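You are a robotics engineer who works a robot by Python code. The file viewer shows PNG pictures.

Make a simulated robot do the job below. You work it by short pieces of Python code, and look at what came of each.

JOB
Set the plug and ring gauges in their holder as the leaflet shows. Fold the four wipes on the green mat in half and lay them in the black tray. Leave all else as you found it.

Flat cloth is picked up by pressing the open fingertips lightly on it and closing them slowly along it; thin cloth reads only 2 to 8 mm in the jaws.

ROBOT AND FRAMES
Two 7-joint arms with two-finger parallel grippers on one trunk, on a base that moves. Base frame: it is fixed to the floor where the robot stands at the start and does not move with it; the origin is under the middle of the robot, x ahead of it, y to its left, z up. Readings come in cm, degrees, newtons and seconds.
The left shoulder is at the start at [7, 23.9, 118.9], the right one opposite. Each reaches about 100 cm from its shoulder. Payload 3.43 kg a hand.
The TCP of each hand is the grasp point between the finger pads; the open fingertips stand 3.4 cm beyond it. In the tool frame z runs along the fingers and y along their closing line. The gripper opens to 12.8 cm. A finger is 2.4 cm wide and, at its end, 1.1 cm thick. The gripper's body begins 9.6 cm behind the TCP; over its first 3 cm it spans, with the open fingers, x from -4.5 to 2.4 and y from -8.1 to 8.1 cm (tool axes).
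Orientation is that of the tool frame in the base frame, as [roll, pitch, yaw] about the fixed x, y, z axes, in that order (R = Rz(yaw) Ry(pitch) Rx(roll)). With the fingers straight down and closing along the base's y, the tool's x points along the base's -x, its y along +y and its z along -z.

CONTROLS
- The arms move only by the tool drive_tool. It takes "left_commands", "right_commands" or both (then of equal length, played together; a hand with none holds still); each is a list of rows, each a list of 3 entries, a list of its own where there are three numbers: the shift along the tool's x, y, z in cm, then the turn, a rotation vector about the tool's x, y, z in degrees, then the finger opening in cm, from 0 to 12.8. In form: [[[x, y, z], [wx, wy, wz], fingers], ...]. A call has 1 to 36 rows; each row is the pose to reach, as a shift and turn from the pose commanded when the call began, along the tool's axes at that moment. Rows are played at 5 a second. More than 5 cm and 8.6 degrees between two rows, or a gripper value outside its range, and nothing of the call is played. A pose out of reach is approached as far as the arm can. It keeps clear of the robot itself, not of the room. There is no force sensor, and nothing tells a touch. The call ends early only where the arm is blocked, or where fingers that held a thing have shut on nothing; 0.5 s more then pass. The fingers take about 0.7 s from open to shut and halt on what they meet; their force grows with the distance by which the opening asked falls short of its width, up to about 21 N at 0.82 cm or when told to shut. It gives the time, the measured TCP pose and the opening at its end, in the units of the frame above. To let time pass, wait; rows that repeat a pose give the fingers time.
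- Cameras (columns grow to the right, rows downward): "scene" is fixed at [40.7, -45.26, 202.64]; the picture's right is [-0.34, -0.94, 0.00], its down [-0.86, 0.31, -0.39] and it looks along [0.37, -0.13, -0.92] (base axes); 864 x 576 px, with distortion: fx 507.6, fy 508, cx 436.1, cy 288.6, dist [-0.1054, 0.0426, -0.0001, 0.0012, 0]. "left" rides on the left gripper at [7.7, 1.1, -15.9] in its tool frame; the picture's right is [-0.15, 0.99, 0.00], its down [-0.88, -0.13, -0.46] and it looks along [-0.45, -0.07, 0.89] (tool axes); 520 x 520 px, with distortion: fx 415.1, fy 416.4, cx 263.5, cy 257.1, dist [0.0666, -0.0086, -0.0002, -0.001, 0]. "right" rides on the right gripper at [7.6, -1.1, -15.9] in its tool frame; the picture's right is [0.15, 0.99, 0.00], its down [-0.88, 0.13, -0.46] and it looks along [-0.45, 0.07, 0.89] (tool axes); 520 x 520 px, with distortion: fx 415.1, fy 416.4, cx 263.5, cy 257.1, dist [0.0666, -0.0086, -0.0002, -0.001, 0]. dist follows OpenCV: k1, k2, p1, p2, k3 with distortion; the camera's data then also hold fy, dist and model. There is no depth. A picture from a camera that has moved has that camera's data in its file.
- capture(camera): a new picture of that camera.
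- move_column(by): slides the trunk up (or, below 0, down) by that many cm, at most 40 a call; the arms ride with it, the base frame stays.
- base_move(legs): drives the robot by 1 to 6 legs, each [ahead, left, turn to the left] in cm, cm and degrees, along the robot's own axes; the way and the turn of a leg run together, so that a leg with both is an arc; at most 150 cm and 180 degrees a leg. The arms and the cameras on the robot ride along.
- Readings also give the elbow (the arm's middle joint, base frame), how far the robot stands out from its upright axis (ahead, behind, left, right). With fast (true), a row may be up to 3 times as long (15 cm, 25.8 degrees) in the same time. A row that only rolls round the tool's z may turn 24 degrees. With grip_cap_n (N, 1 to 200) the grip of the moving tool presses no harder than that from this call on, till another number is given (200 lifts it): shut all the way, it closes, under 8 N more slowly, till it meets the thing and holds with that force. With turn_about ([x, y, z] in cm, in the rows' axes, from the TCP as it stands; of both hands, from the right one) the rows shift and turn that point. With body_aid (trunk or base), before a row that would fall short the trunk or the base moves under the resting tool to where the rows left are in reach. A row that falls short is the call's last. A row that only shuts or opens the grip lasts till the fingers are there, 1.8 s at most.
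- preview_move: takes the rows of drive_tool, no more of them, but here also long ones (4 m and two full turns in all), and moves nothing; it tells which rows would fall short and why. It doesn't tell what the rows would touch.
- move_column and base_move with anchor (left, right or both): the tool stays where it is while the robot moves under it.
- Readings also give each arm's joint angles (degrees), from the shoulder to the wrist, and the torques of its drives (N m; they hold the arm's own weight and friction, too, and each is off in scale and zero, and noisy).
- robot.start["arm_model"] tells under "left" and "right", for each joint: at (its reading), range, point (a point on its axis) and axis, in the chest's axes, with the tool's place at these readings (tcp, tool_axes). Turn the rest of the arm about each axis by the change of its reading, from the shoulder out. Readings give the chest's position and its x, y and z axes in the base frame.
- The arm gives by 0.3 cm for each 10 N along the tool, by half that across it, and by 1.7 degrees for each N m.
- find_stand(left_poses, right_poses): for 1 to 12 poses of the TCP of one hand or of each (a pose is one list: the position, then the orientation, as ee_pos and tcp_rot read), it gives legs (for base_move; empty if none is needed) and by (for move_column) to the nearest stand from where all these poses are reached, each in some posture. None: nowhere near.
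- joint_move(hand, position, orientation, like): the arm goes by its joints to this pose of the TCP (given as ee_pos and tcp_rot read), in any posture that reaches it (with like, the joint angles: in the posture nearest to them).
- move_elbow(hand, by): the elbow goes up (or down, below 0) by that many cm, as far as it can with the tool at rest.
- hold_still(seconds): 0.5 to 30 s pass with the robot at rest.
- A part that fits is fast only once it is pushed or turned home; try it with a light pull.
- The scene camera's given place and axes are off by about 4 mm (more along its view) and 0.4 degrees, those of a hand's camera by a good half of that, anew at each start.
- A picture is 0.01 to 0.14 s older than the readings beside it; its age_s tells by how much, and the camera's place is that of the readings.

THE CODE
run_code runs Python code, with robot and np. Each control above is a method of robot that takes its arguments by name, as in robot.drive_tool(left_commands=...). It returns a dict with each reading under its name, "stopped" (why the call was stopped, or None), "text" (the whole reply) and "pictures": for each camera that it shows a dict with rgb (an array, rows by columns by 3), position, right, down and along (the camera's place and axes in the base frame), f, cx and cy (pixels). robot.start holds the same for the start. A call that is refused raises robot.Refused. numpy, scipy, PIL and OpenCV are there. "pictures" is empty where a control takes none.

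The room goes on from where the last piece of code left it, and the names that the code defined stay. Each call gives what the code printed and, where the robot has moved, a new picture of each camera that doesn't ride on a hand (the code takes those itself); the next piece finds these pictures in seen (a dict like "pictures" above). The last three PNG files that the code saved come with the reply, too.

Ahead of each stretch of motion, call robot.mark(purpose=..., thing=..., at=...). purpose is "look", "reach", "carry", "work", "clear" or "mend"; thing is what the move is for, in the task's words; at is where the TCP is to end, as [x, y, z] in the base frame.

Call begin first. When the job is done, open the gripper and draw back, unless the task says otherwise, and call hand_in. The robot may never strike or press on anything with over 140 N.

Request:
begin()

```text
The code runs in /workdir/runs/start0.
clock: 0.0
left_ee_pos: [55.66, -3.05, 103.83]
left_tcp_rot: [179.9, -0.1, -179.9]
left_gripper_width: 12.8
left_joint angles: [94.3, 12.6, -82.1, 97.3, 95.2, -98.1, 85.5]
left_joint torques: [35.16, -1.25, 15.28, -0.17, 0.25, -0.22, -0.11]
left_elbow: [49.4, 30.1, 122.6]
right_ee_pos: [41.5, -59.36, 98.59]
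right_tcp_rot: [179.9, -0.1, 179.9]
right_gripper_width: 12.8
right_joint angles: [7.1, 105.9, -16.7, 111.3, 101.6, -75.8, 16.6]
right_joint torques: [9.14, 22.92, 8.88, -1.6, 0.17, -0.04, 0.07]
right_elbow: [8.8, -65.4, 130.0]
trunk travel left (down, up): [-66.9, 27.1]
robot x, y, heading: [0.08, -0.08, -0.3]
stands out: [60.0, 30.0, 36.0, 73.0]
chest position: [0.4, -0.25, 118.89]
chest axes: [[1.0, 0.0, -0.0034], [0.0, 1.0, 0.0021], [0.0034, -0.0021, 1.0]]
at 0 s; pictures: scene
```

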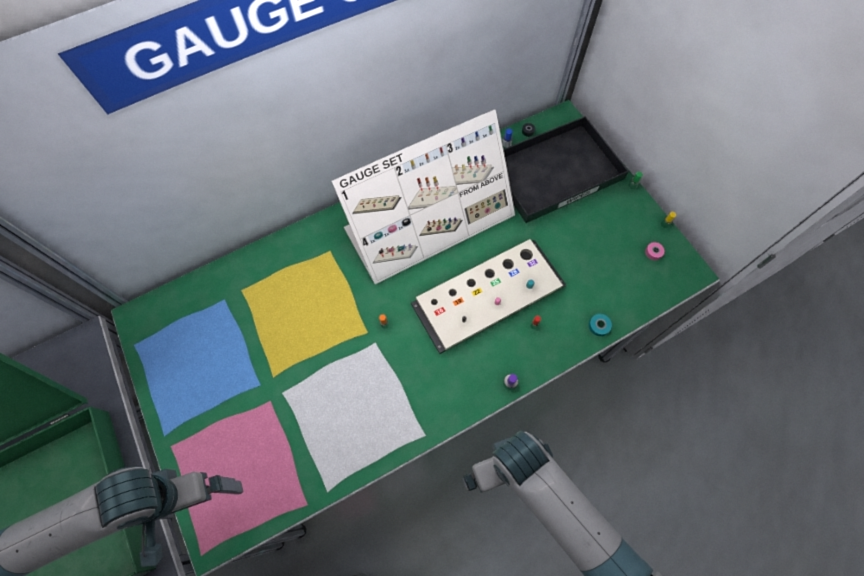

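```python
from PIL import Image
import cv2, json
print(robot.start.keys())
for k,v in robot.start.items():
    if k not in('pictures','text'): print(k, v)
P={}
for c in ['scene','left','right']:
    r=robot.capture(camera=c)
    P[c]=r['pictures'][c]
    print({k:v for k,v in P[c].items() if k!='rgb'})
s=Image.fromarray(P['scene']['rgb'])
s.crop((320,90,700,400)).resize((1520,1240),Image.LANCZOS).save('a.png')
Image.fromarray(P['left']['rgb']).save('l.png');Image.fromarray(P['right']['rgb']).save('r.png')
```

```text
dict_keys(['stopped', 'text', 'clock', 'left_ee_pos', 'left_tcp_rot', 'left_gripper_width', 'left_joint angles', 'left_joint torques', 'left_elbow', 'right_ee_pos', 'right_tcp_rot', 'right_gripper_width', 'right_joint angles', 'right_joint torques', 'right_elbow', 'trunk travel left (down, up)', 'robot x, y, heading', 'stands out', 'chest position', 'chest axes', 'pictures', 'arm_model'])
stopped None
clock 0.0
left_ee_pos [55.66, -3.05, 103.83]
left_tcp_rot [179.9, -0.1, -179.9]
left_gripper_width 12.8
left_joint angles [94.3, 12.6, -82.1, 97.3, 95.2, -98.1, 85.5]
left_joint torques [35.16, -1.25, 15.28, -0.17, 0.25, -0.22, -0.11]
left_elbow [49.4, 30.1, 122.6]
right_ee_pos [41.5, -59.36, 98.59]
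right_tcp_rot [179.9, -0.1, 179.9]
right_gripper_width 12.8
right_joint angles [7.1, 105.9, -16.7, 111.3, 101.6, -75.8, 16.6]
right_joint torques [9.14, 22.92, 8.88, -1.6, 0.17, -0.04, 0.07]
right_elbow [8.8, -65.4, 130.0]
trunk travel left (down, up) [-66.9, 27.1]
robot x, y, heading [0.08, -0.08, -0.3]
stands out [60.0, 30.0, 36.0, 73.0]
chest position [0.4, -0.25, 118.89]
chest axes [[1.0, 0.0, -0.0034], [0.0, 1.0, 0.0021], [0.0034, -0.0021, 1.0]]
arm_model {'left': {'at': [94.33, 12.57, -82.15, 97.31, 95.24, -98.09, 85.49], 'range': [[-66.0, 170.0], [-23.0, 147.0], [-147.0, 147.0], [2.0, 144.0], [-164.0, 164.0], [-115.0, 115.0], [-172.0, 172.0]], 'point': [[6.6, 16.58, 0.02], [6.6, 24.2, 0.01], [19.1, 27.0, 0.99], [48.95, 30.37, 3.79], [53.03, 20.05, 5.66], [54.83, -2.53, 8.96], [54.86, -2.55, 3.46]], 'axis': [[0.0, -1.0, 0.0021], [-0.0789, 0.0021, 0.9969], [-0.973, -0.2177, -0.0766], [0.1078, -0.1354, -0.9849], [-0.0786, 0.9864, -0.1442], [-0.9968, -0.0802, -0.0053], [-0.0056, 0.0031, 1.0]], 'slides': [False, False, False, False, False, False, False], 'tcp': [54.96, -2.6, -14.64], 'tool_axes': [[-1.0, -0.0017, -0.0056], [-0.0016, 1.0, -0.0031], [0.0056, -0.0031, -1.0]]}, 'right': {'at': [7.09, 105.87, -16.67, 111.3, 101.59, -75.84, 16.63], 'range': [[-66.0, 170.0], [-23.0, 147.0], [-147.0, 147.0], [2.0, 144.0], [-164.0, 164.0], [-115.0, 115.0], [-172.0, 172.0]], 'point': [[6.6, -16.08, 0.09], [6.6, -23.69, 0.11], [6.15, -36.04, 3.62], [8.33, -65.13, 11.32], [19.41, -65.18, 9.38], [40.71, -58.86, 3.87], [40.74, -58.88, -1.63]], 'axis': [[0.0, -1.0, 0.0021], [-0.9919, -0.0003, -0.1268], [-0.0347, -0.9613, 0.2733], [0.1676, 0.264, 0.9498], [0.9306, 0.2758, -0.2408], [0.2852, -0.9584, 0.0046], [0.0051, -0.0033, -1.0]], 'slides': [False, False, False, False, False, False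, False], 'tcp': [40.83, -58.94, -19.73], 'tool_axes': [[-1.0, 0.001, -0.0051], [0.001, 1.0, -0.0033], [0.0051, -0.0033, -1.0]]}}
{'position': array([ 40.7 , -45.26, 202.64]), 'right': array([-0.3421, -0.9397,  0.    ]), 'down': array([-0.864 ,  0.3145, -0.3931]), 'along': array([ 0.3694, -0.1345, -0.9195]), 'f': 507.6, 'cx': 436.1, 'cy': 288.6, 'fy': 508.0, 'dist': array([-1.054e-01,  4.260e-02, -1.000e-04,  1.200e-03,  0.000e+00]), 'model': 'radial', 'age_s': 0.044}
{'position': array([ 48.  ,  -2.02, 119.73]), 'right': array([0.1454, 0.9894, 0.0019]), 'down': array([ 0.8819, -0.1304,  0.4531]), 'along': array([ 0.4486, -0.0642, -0.8914]), 'f': 415.1, 'cx': 263.5, 'cy': 257.1, 'fy': 416.4, 'dist': array([ 0.0666, -0.0086, -0.0002, -0.001 ,  0.    ]), 'model': 'radial', 'age_s': 0.03}
{'position': array([ 33.85, -60.56, 114.48]), 'right': array([-0.1448,  0.9895,  0.0027]), 'down': array([0.8821, 0.1278, 0.4533]), 'along': array([ 0.4482,  0.068 , -0.8913]), 'f': 415.1, 'cx': 263.5, 'cy': 257.1, 'fy': 416.4, 'dist': array([ 0.0666, -0.0086, -0.0002, -0.001 ,  0.    ]), 'model': 'radial', 'age_s': 0.028}
at 0 s; pictures: a.png, l.png, r.png
```

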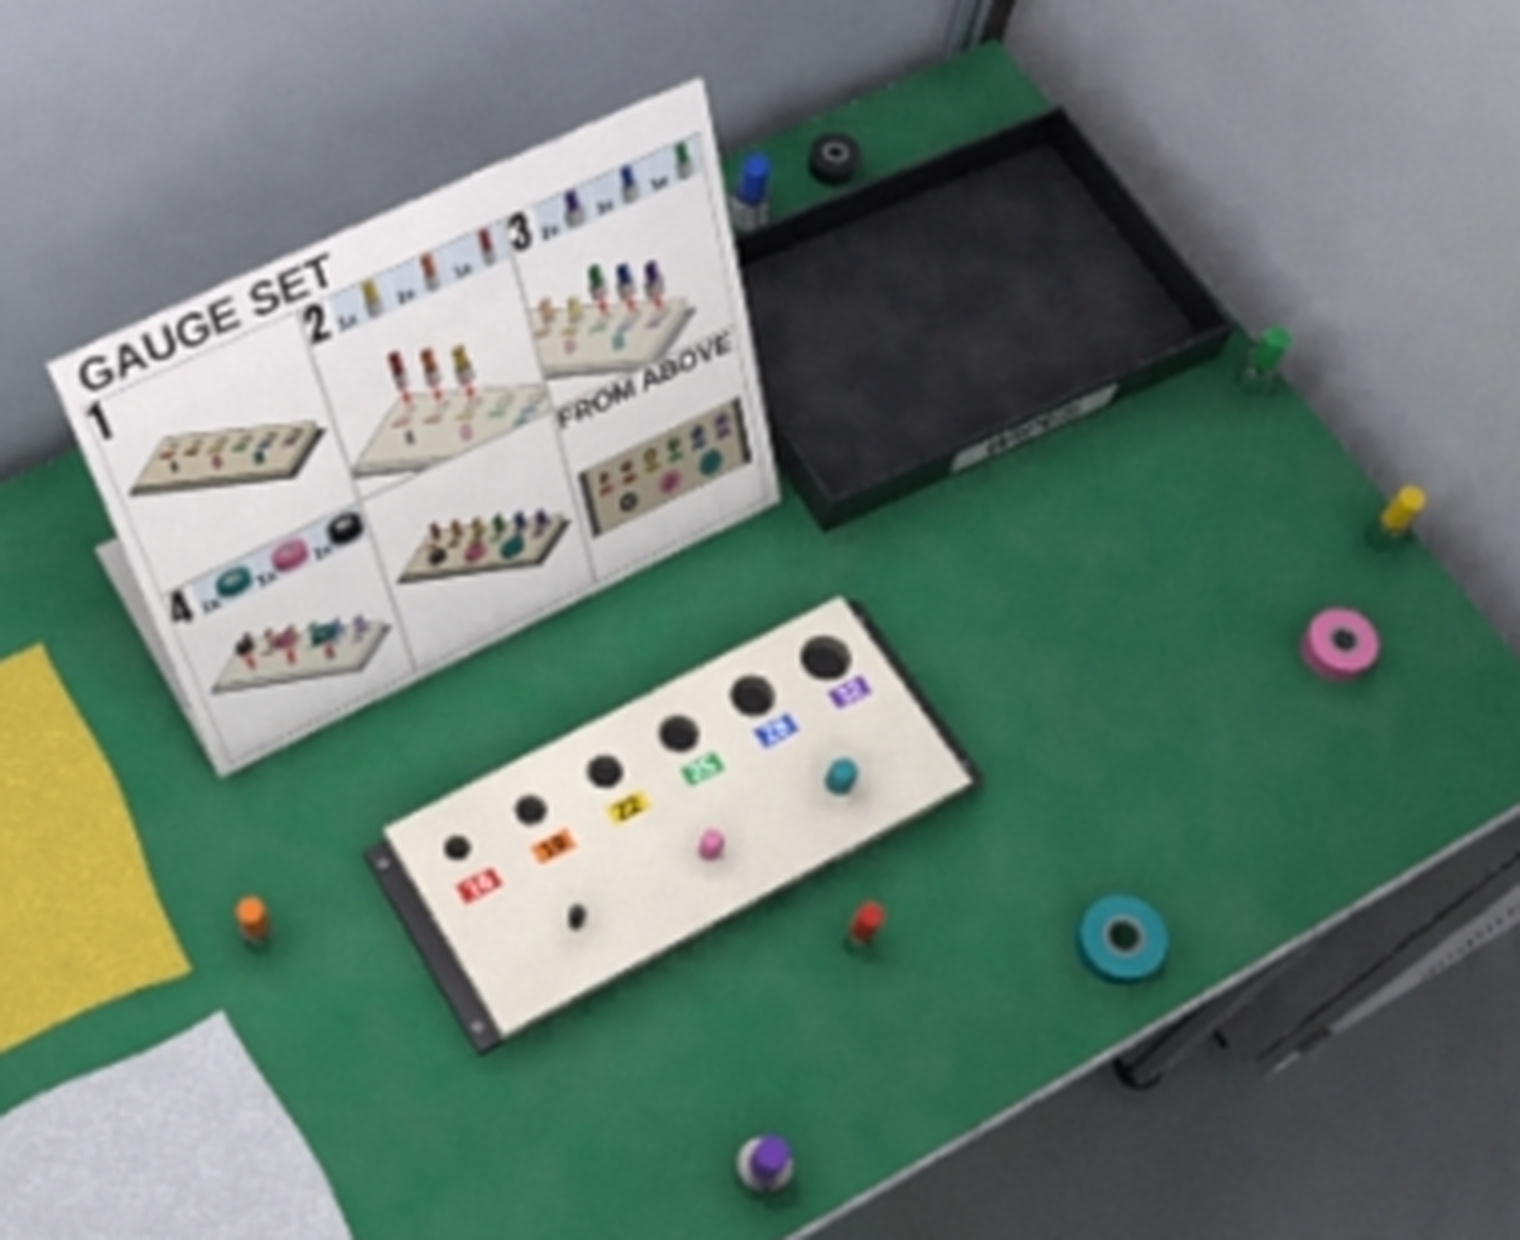

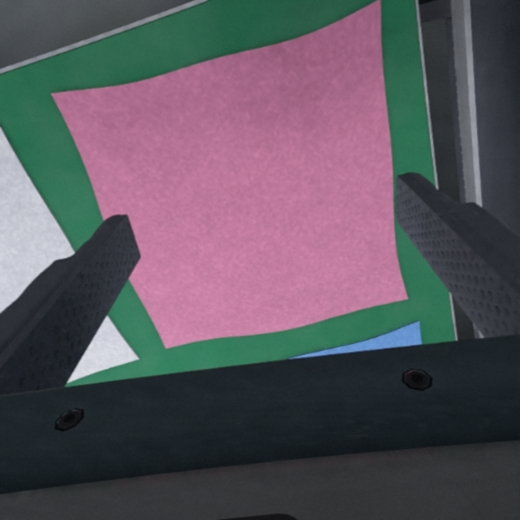

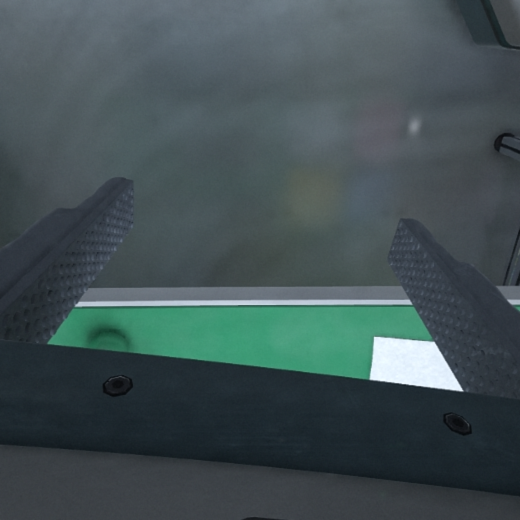

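```python
from scipy.spatial.transform import Rotation as Rot
def camK(c): return np.array([[c['f'],0,c['cx']],[0,c['fy'],c['cy']],[0,0,1.]])
def camR(c):
    M=np.array([c['right'],c['down'],c['along']],float)
    u,s,vt=np.linalg.svd(M); return u@vt
def ray(c,uv):
    p=cv2.undistortPoints(np.array([[uv]],float),camK(c),np.array(c['dist'],float))[0,0]
    d=camR(c).T@np.array([p[0],p[1],1.]); return np.array(c['position'],float),d/np.linalg.norm(d)
def onz(c,uv,z):
    o,d=ray(c,uv); return o+d*(z-o[2])/d[2]
def proj(c,X):
    X=np.atleast_2d(np.array(X,float)); Y=(X-np.array(c['position']))@camR(c).T
    return cv2.projectPoints(Y.reshape(-1,1,3),np.zeros(3),np.zeros(3),camK(c),np.array(c['dist'],float))[0].reshape(-1,2)
def tri(obs):
    A=np.zeros((3,3));b=np.zeros(3)
    rs=[ray(c,uv) for c,uv in obs]
    for o,d in rs:
        M=np.eye(3)-np.outer(d,d);A+=M;b+=M@o
    X=np.linalg.solve(A,b)
    return X,[round(float(np.linalg.norm(np.cross(X-o,d))),2) for o,d in rs]
def crop(c,box,sc,name,grid=None):
    im=Image.fromarray(c['rgb'] if isinstance(c,dict) else c).crop(box)
    im=im.resize((int(im.width*sc),int(im.height*sc)),Image.BICUBIC)
    im.save(name); return im
S=P['scene']
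crop(S,(100,230,440,576),4,'a.png')
crop(P['left'],(0,0,520,400),2.5,'l.png')
```

```text
at 0 s; pictures: a.png, l.png
```

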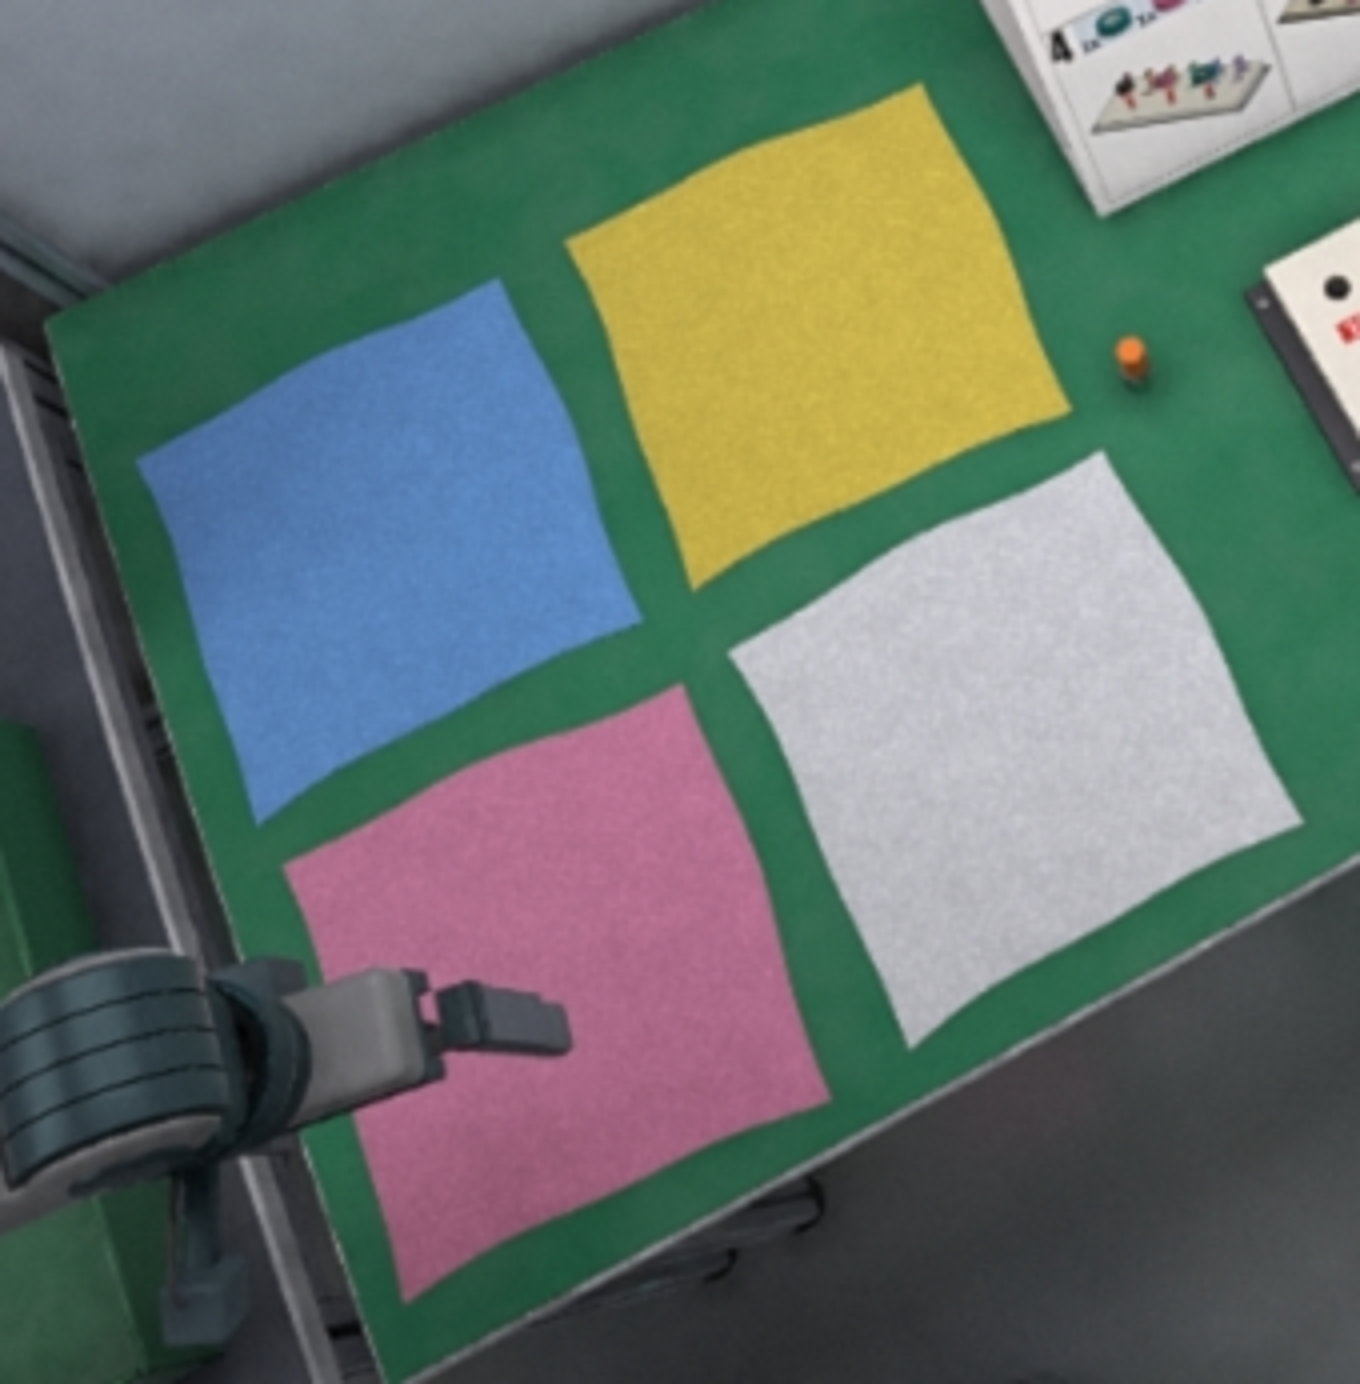

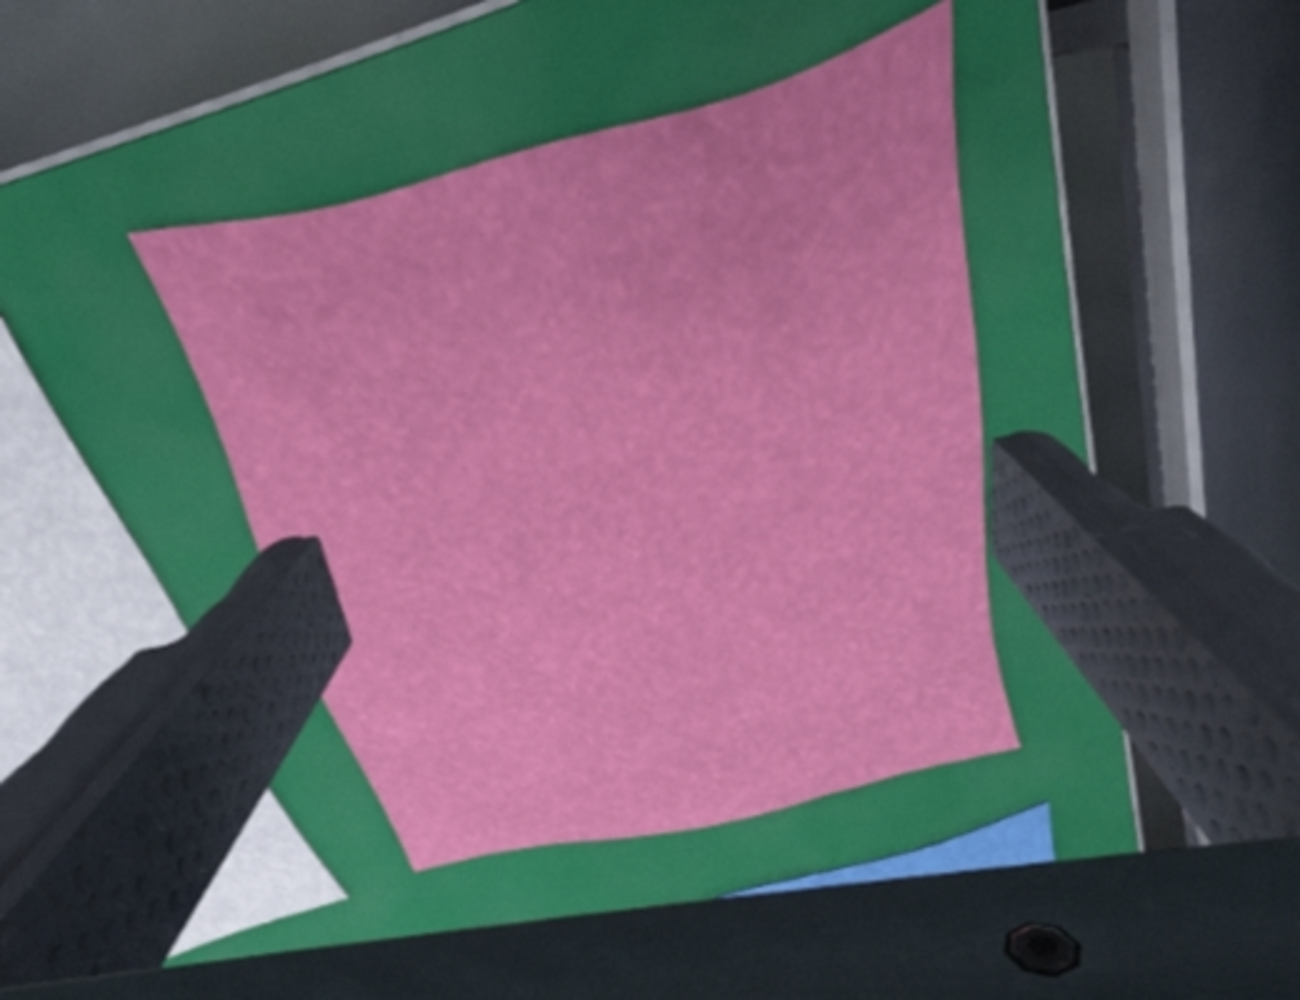

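```python
def sp(x,y): return (100+x/4-0.5,230+y/4-0.5)
def lp(x,y): return (x/2.5-0.5,y/2.5-0.5)
L=P['left']
pairs=[(sp(831,1099),lp(128,234)),(sp(405,1303),lp(952,-3)),(sp(284,865),lp(1021,747)),(sp(683,683),lp(415,872)),(sp(728,653),lp(349,897)),(sp(257,827),lp(1049,801))]
for a,b in pairs: print(tri([(S,a),(L,b)]))
print(tri([(S,sp(911,1050)),(P['right'],(372.5,336))]),tri([(S,sp(1304,822)),(P['right'],(373.5,336.5))]))
```

```text
(array([ 49.40189827, -18.57122782,  85.02387211]), [0.18, 0.18])
(array([46.82359564,  6.66352164, 83.9371804 ]), [0.23, 0.23])
(array([72.10409935,  8.75104743, 84.72746147]), [0.18, 0.18])
(array([ 74.58993946, -16.25194717,  84.9308044 ]), [0.01, 0.01])
(array([ 75.38073719, -19.248712  ,  85.04266007]), [0.02, 0.02])
(array([74.67561221,  9.79650749, 85.00199036]), [0.16, 0.16])
(array([ 55.2199409 , -33.89638387,  80.22413205]), [11.98, 11.98]) (array([ 54.8833995 , -47.81271407,  85.24813032]), [0.1, 0.1])
at 0 s; pictures: none, as the robot has not moved
```

```python
ZT=85.0
def ortho(c,x0,x1,y0,y1,z,ppc=10,name='o.png',step=10,grid=True):
    # up = +x, left = +y
    H=int((x1-x0)*ppc);W=int((y1-y0)*ppc)
    xs=x1-(np.arange(H)+.5)/ppc; ys=y1-(np.arange(W)+.5)/ppc
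    X,Y=np.meshgrid(xs,ys,indexing='ij')
    pts=np.stack([X,Y,np.full_like(X,z)],-1).reshape(-1,3)
    Yc=(pts-np.array(c['position']))@camR(c).T
    x=Yc[:,0]/Yc[:,2];y=Yc[:,1]/Yc[:,2];k1,k2,p1,p2,k3=c['dist'];r2=x*x+y*y
    f=1+k1*r2+k2*r2**2+k3*r2**3
    u=c['f']*(x*f+2*p1*x*y+p2*(r2+2*x*x))+c['cx'];v=c['fy']*(y*f+p1*(r2+2*y*y)+2*p2*x*y)+c['cy']
    bad=(Yc[:,2]<=0)|(r2>2);u[bad]=-10
    im=cv2.remap(np.ascontiguousarray(c['rgb']),u.reshape(H,W).astype('f4'),v.reshape(H,W).astype('f4'),cv2.INTER_CUBIC)
    raw=im.copy()
    if grid:
        for gx in np.arange(np.ceil(x0/step)*step,x1,step):
            r=int((x1-gx)*ppc);cv2.line(im,(0,r),(W,r),(255,255,0),1);cv2.putText(im,'%g'%gx,(2,r-2),0,.45,(255,60,60),1)
        for gy in np.arange(np.ceil(y0/step)*step,y1,step):
            r=int((y1-gy)*ppc);cv2.line(im,(r,0),(r,H),(255,255,0),1);cv2.putText(im,'%g'%gy,(r+2,12),0,.45,(255,60,60),1)
        im=cv2.addWeighted(im,.6,raw,.4,0)
    if name: Image.fromarray(im).save(name)
    return raw
ortho(S,35,125,-145,20,85,ppc=10);
crop(S,(325,100,525,290),7,'a.png');
```

```text
at 0 s; pictures: o.png, a.png
```

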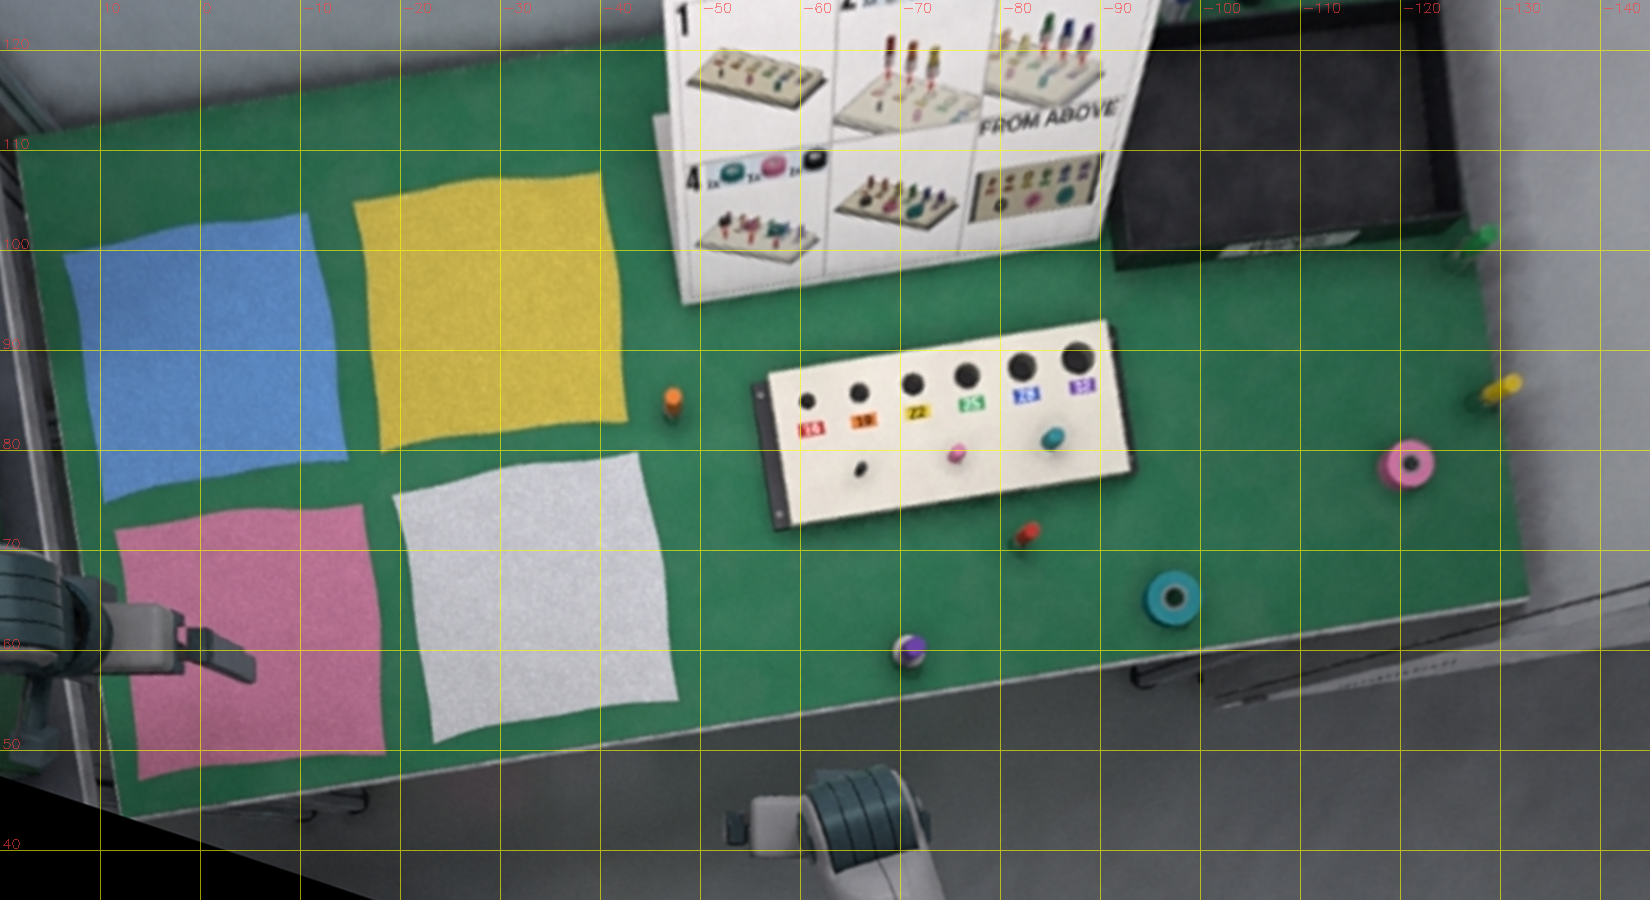

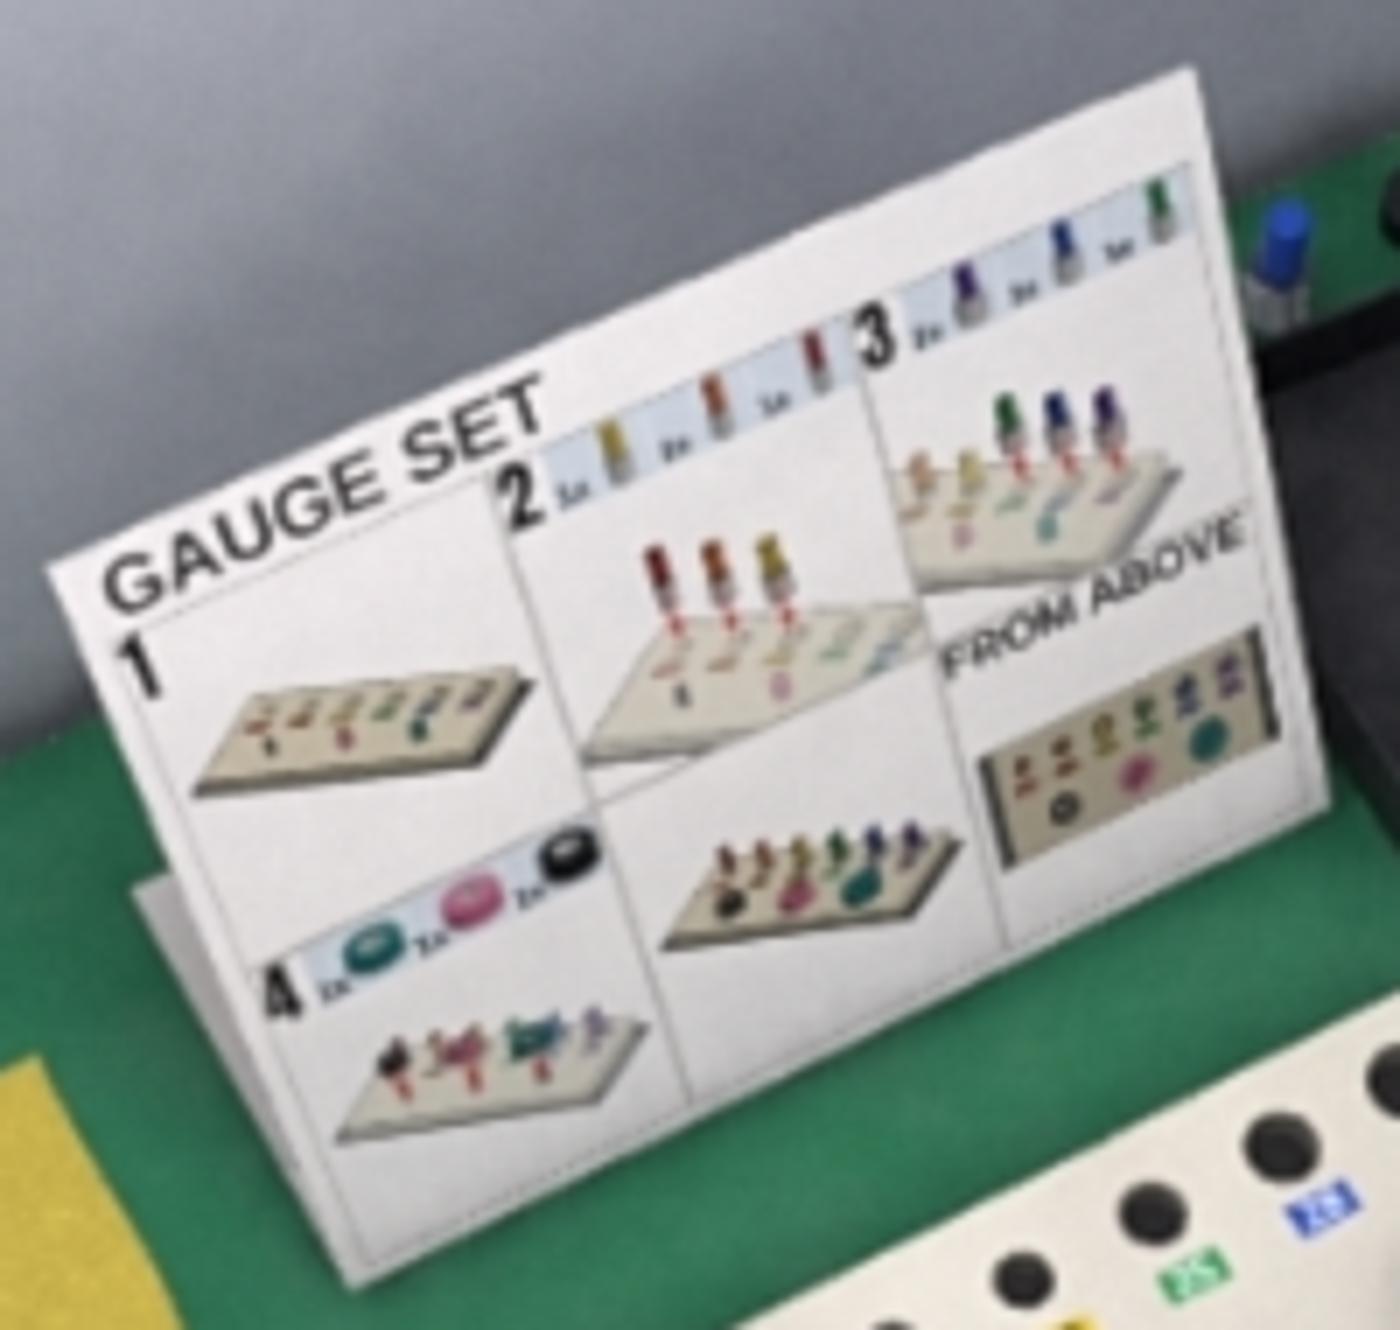

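```python
TH=np.radians(8.9)
RT=np.array([[np.cos(TH),-np.sin(TH),0],[np.sin(TH),np.cos(TH),0],[0,0,1]])
def toT(p): return np.array(p,float)@RT
def frT(p): return np.array(p,float)@RT.T
def camT(c):
    d=dict(c)
    for k in('position','right','down','along'): d[k]=toT(c[k])
    return d
# average several scene frames
fr=[robot.capture(camera='scene')['pictures']['scene']['rgb'].astype(float) for i in range(8)]
S=dict(S);S['rgb']=np.clip(np.mean(fr,0)+.5,0,255).astype('u1');S0=S
ST=camT(S)
ortho(ST,30,130,-155,10,85,ppc=10);
g=(255*(S['rgb']/255.)**0.55).astype('u1')
crop(g,(480,60,740,300),5.5,'a.png');
crop(g,(540,0,864,400),3.4,'b.png');
```

```text
at 0 s; pictures: o.png, a.png, b.png
```

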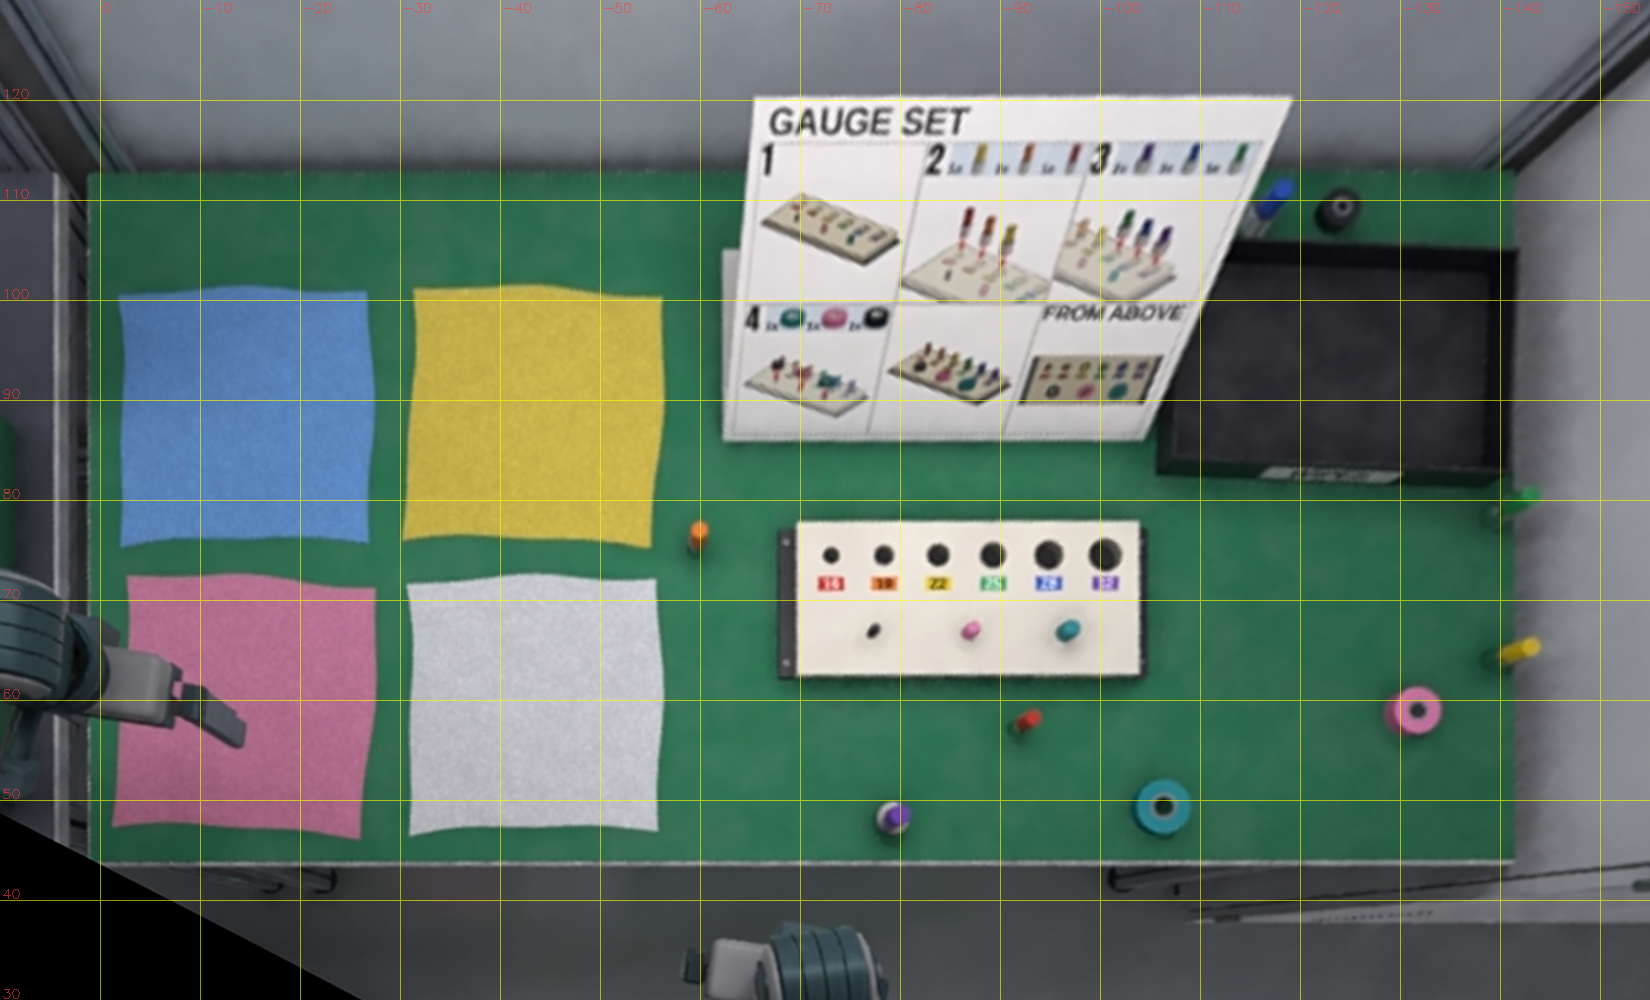

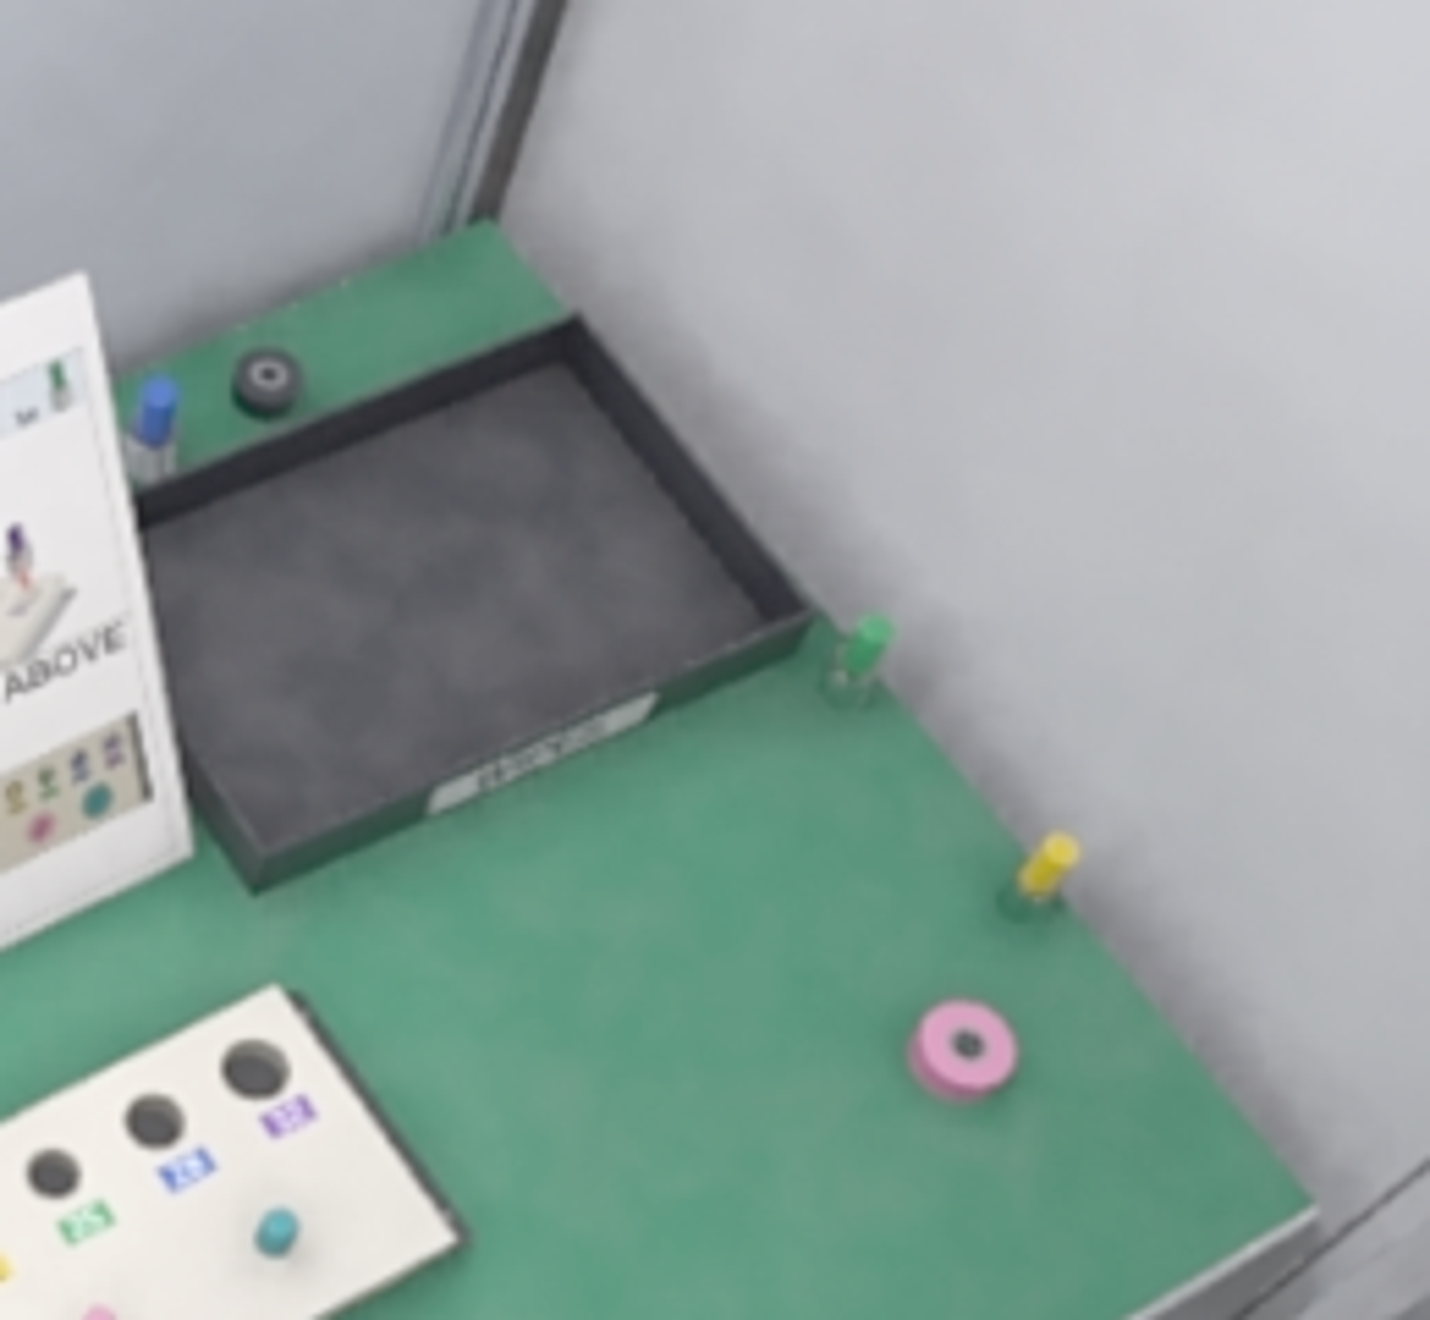

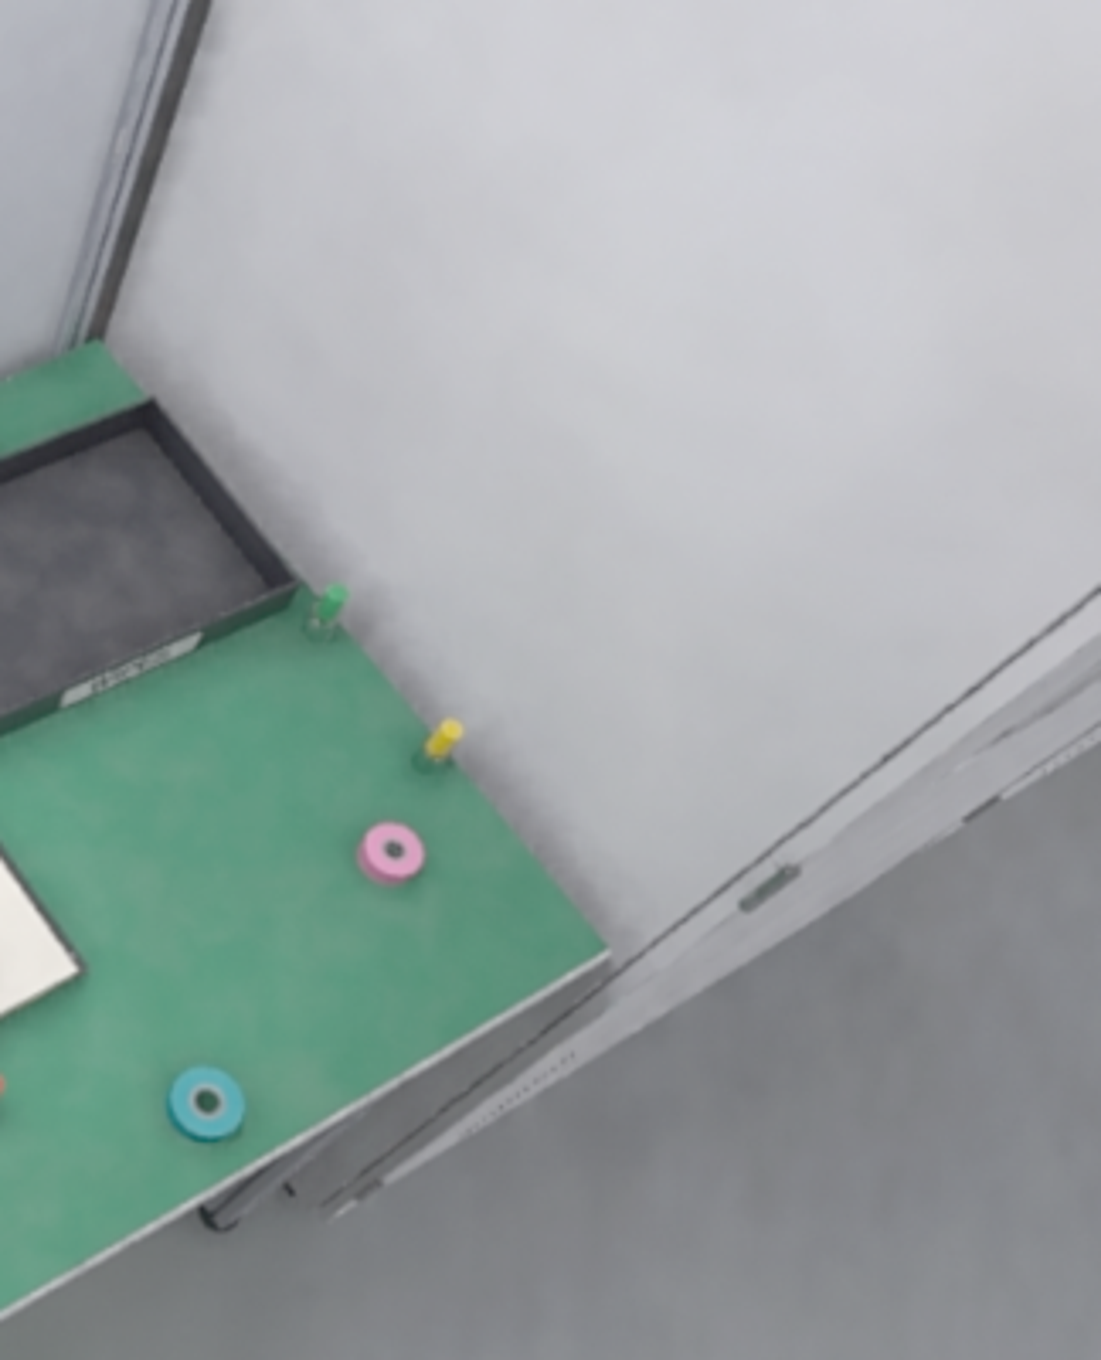

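```python
np.set_printoptions(precision=2,suppress=True,linewidth=150)
def bp(x,y): return (540+x/3.4-.5,y/3.4-.5)
def ap(x,y): return (480+x/5.5-.5,60+y/5.5-.5)
print('cam',ST['position'])
for z in (0,5,10): print('cab foot',z,onz(ST,bp(322,1207),z),onz(ST,bp(330,1220),z),'table foot',onz(ST,bp(218,1218),z))
def ony(c,uv,y):
    o,d=ray(c,uv); return o+d*(y-o[1])/d[1]
def onx(c,uv,x):
    o,d=ray(c,uv); return o+d*(x-o[0])/d[0]
for y in(-142,-144,-146,-148): print(y,'front edge',ony(ST,bp(1100,588),y),ony(ST,bp(620,975),y),'back',ony(ST,bp(210,0),y),ony(ST,bp(106,340),y))
for nm,b,t in [('yellow',ap(1022,900),ap(1061,849)),('green',ap(848,685),ap(875,631)),('blue',ap(150,475),ap(160,390))]:
    B=onz(ST,b,85);print(nm,B,ony(ST,t,B[1]),onx(ST,t,B[0]))
print('tray base',onz(ST,ap(254,893),85),onz(ST,ap(798,657),85))
B=onz(ST,ap(254,893),85);print(onx(ST,ap(262,851),B[0]))
for q in[(262,851),(815,612),(580,314),(135,490)]: print(onz(ST,ap(*q),89))
print('leaflet',onz(ST,ap(192,857),85),ony(ST,ap(85,270),-104.3))
R_=P['right']
for z in(0,10,20,30,40): print(z,onz(R_,(478,43),z),onz(R_,(460,0),z),onz(R_,(519,50),z))
crop((255*(R_['rgb']/255.)**0.55).astype('u1'),(320,0,520,300),4,'a.png');
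print(robot.preview_move(right_commands=[[[-10,0,0],[0,0,0],12.8]]))
```

```text
cam [ 33.21 -51.01 202.64]
cab foot 0 [  42.88 -150.84    0.  ] [  41.06 -150.71    0.  ] table foot [  48.15 -138.66    0.  ]
cab foot 5 [  42.64 -148.38    5.  ] [  40.87 -148.25    5.  ] table foot [  47.78 -136.5     5.  ]
cab foot 10 [  42.4  -145.91   10.  ] [  40.67 -145.79   10.  ] table foot [  47.42 -134.34   10.  ]
-142 front edge [  42.39 -142.    133.03] [  42.03 -142.     83.26] back [ 113.07 -142.    119.21] [ 112.55 -142.     84.97]
-144 front edge [  42.6 -144.   131.5] [  42.23 -144.     80.64] back [ 114.82 -144.    117.38] [ 114.3  -144.     82.38]
-146 front edge [  42.8  -146.    129.97] [  42.42 -146.     78.01] back [ 116.58 -146.    115.55] [ 116.04 -146.     79.79]
-148 front edge [  43.   -148.    128.44] [  42.62 -148.     75.39] back [ 118.33 -148.    113.71] [ 117.78 -148.     77.21]
yellow [  64.02 -139.4    85.  ] [  64.08 -139.4    89.74] [  64.02 -139.24   89.94]
green [  78.37 -139.57   85.  ] [  78.63 -139.57   89.35] [  78.37 -139.07   89.99]
blue [ 106.68 -114.95   85.  ] [ 107.17 -114.95   91.19] [ 106.68 -114.53   91.91]
tray base [  82.66 -105.77   85.  ] [  80.99 -138.33   85.  ]
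[  82.66 -105.43   89.16]
[  82.73 -105.5    89.  ]
[  81.14 -137.84   89.  ]
[ 102.46 -138.74   89.  ]
[ 103.74 -111.59   89.  ]
leaflet [  85.84 -104.2    85.  ] [ 101.12 -104.3   110.99]
0 [27.23 -9.18  0.  ] [ 19.58 -16.66   0.  ] [27.47  1.    0.  ]
10 [ 27.81 -13.67  10.  ] [ 20.83 -20.49  10.  ] [28.02 -4.37 10.  ]
20 [ 28.38 -18.16  20.  ] [ 22.08 -24.33  20.  ] [28.58 -9.75 20.  ]
30 [ 28.96 -22.65  30.  ] [ 23.32 -28.16  30.  ] [ 29.14 -15.13  30.  ]
40 [ 29.54 -27.13  40.  ] [ 24.57 -32.    40.  ] [ 29.7  -20.51  40.  ]
{'stopped': None, 'text': 'every row is in reach', 'every row is in reach': '', 'pictures': {}}
at 0 s; pictures: scene, a.png
```

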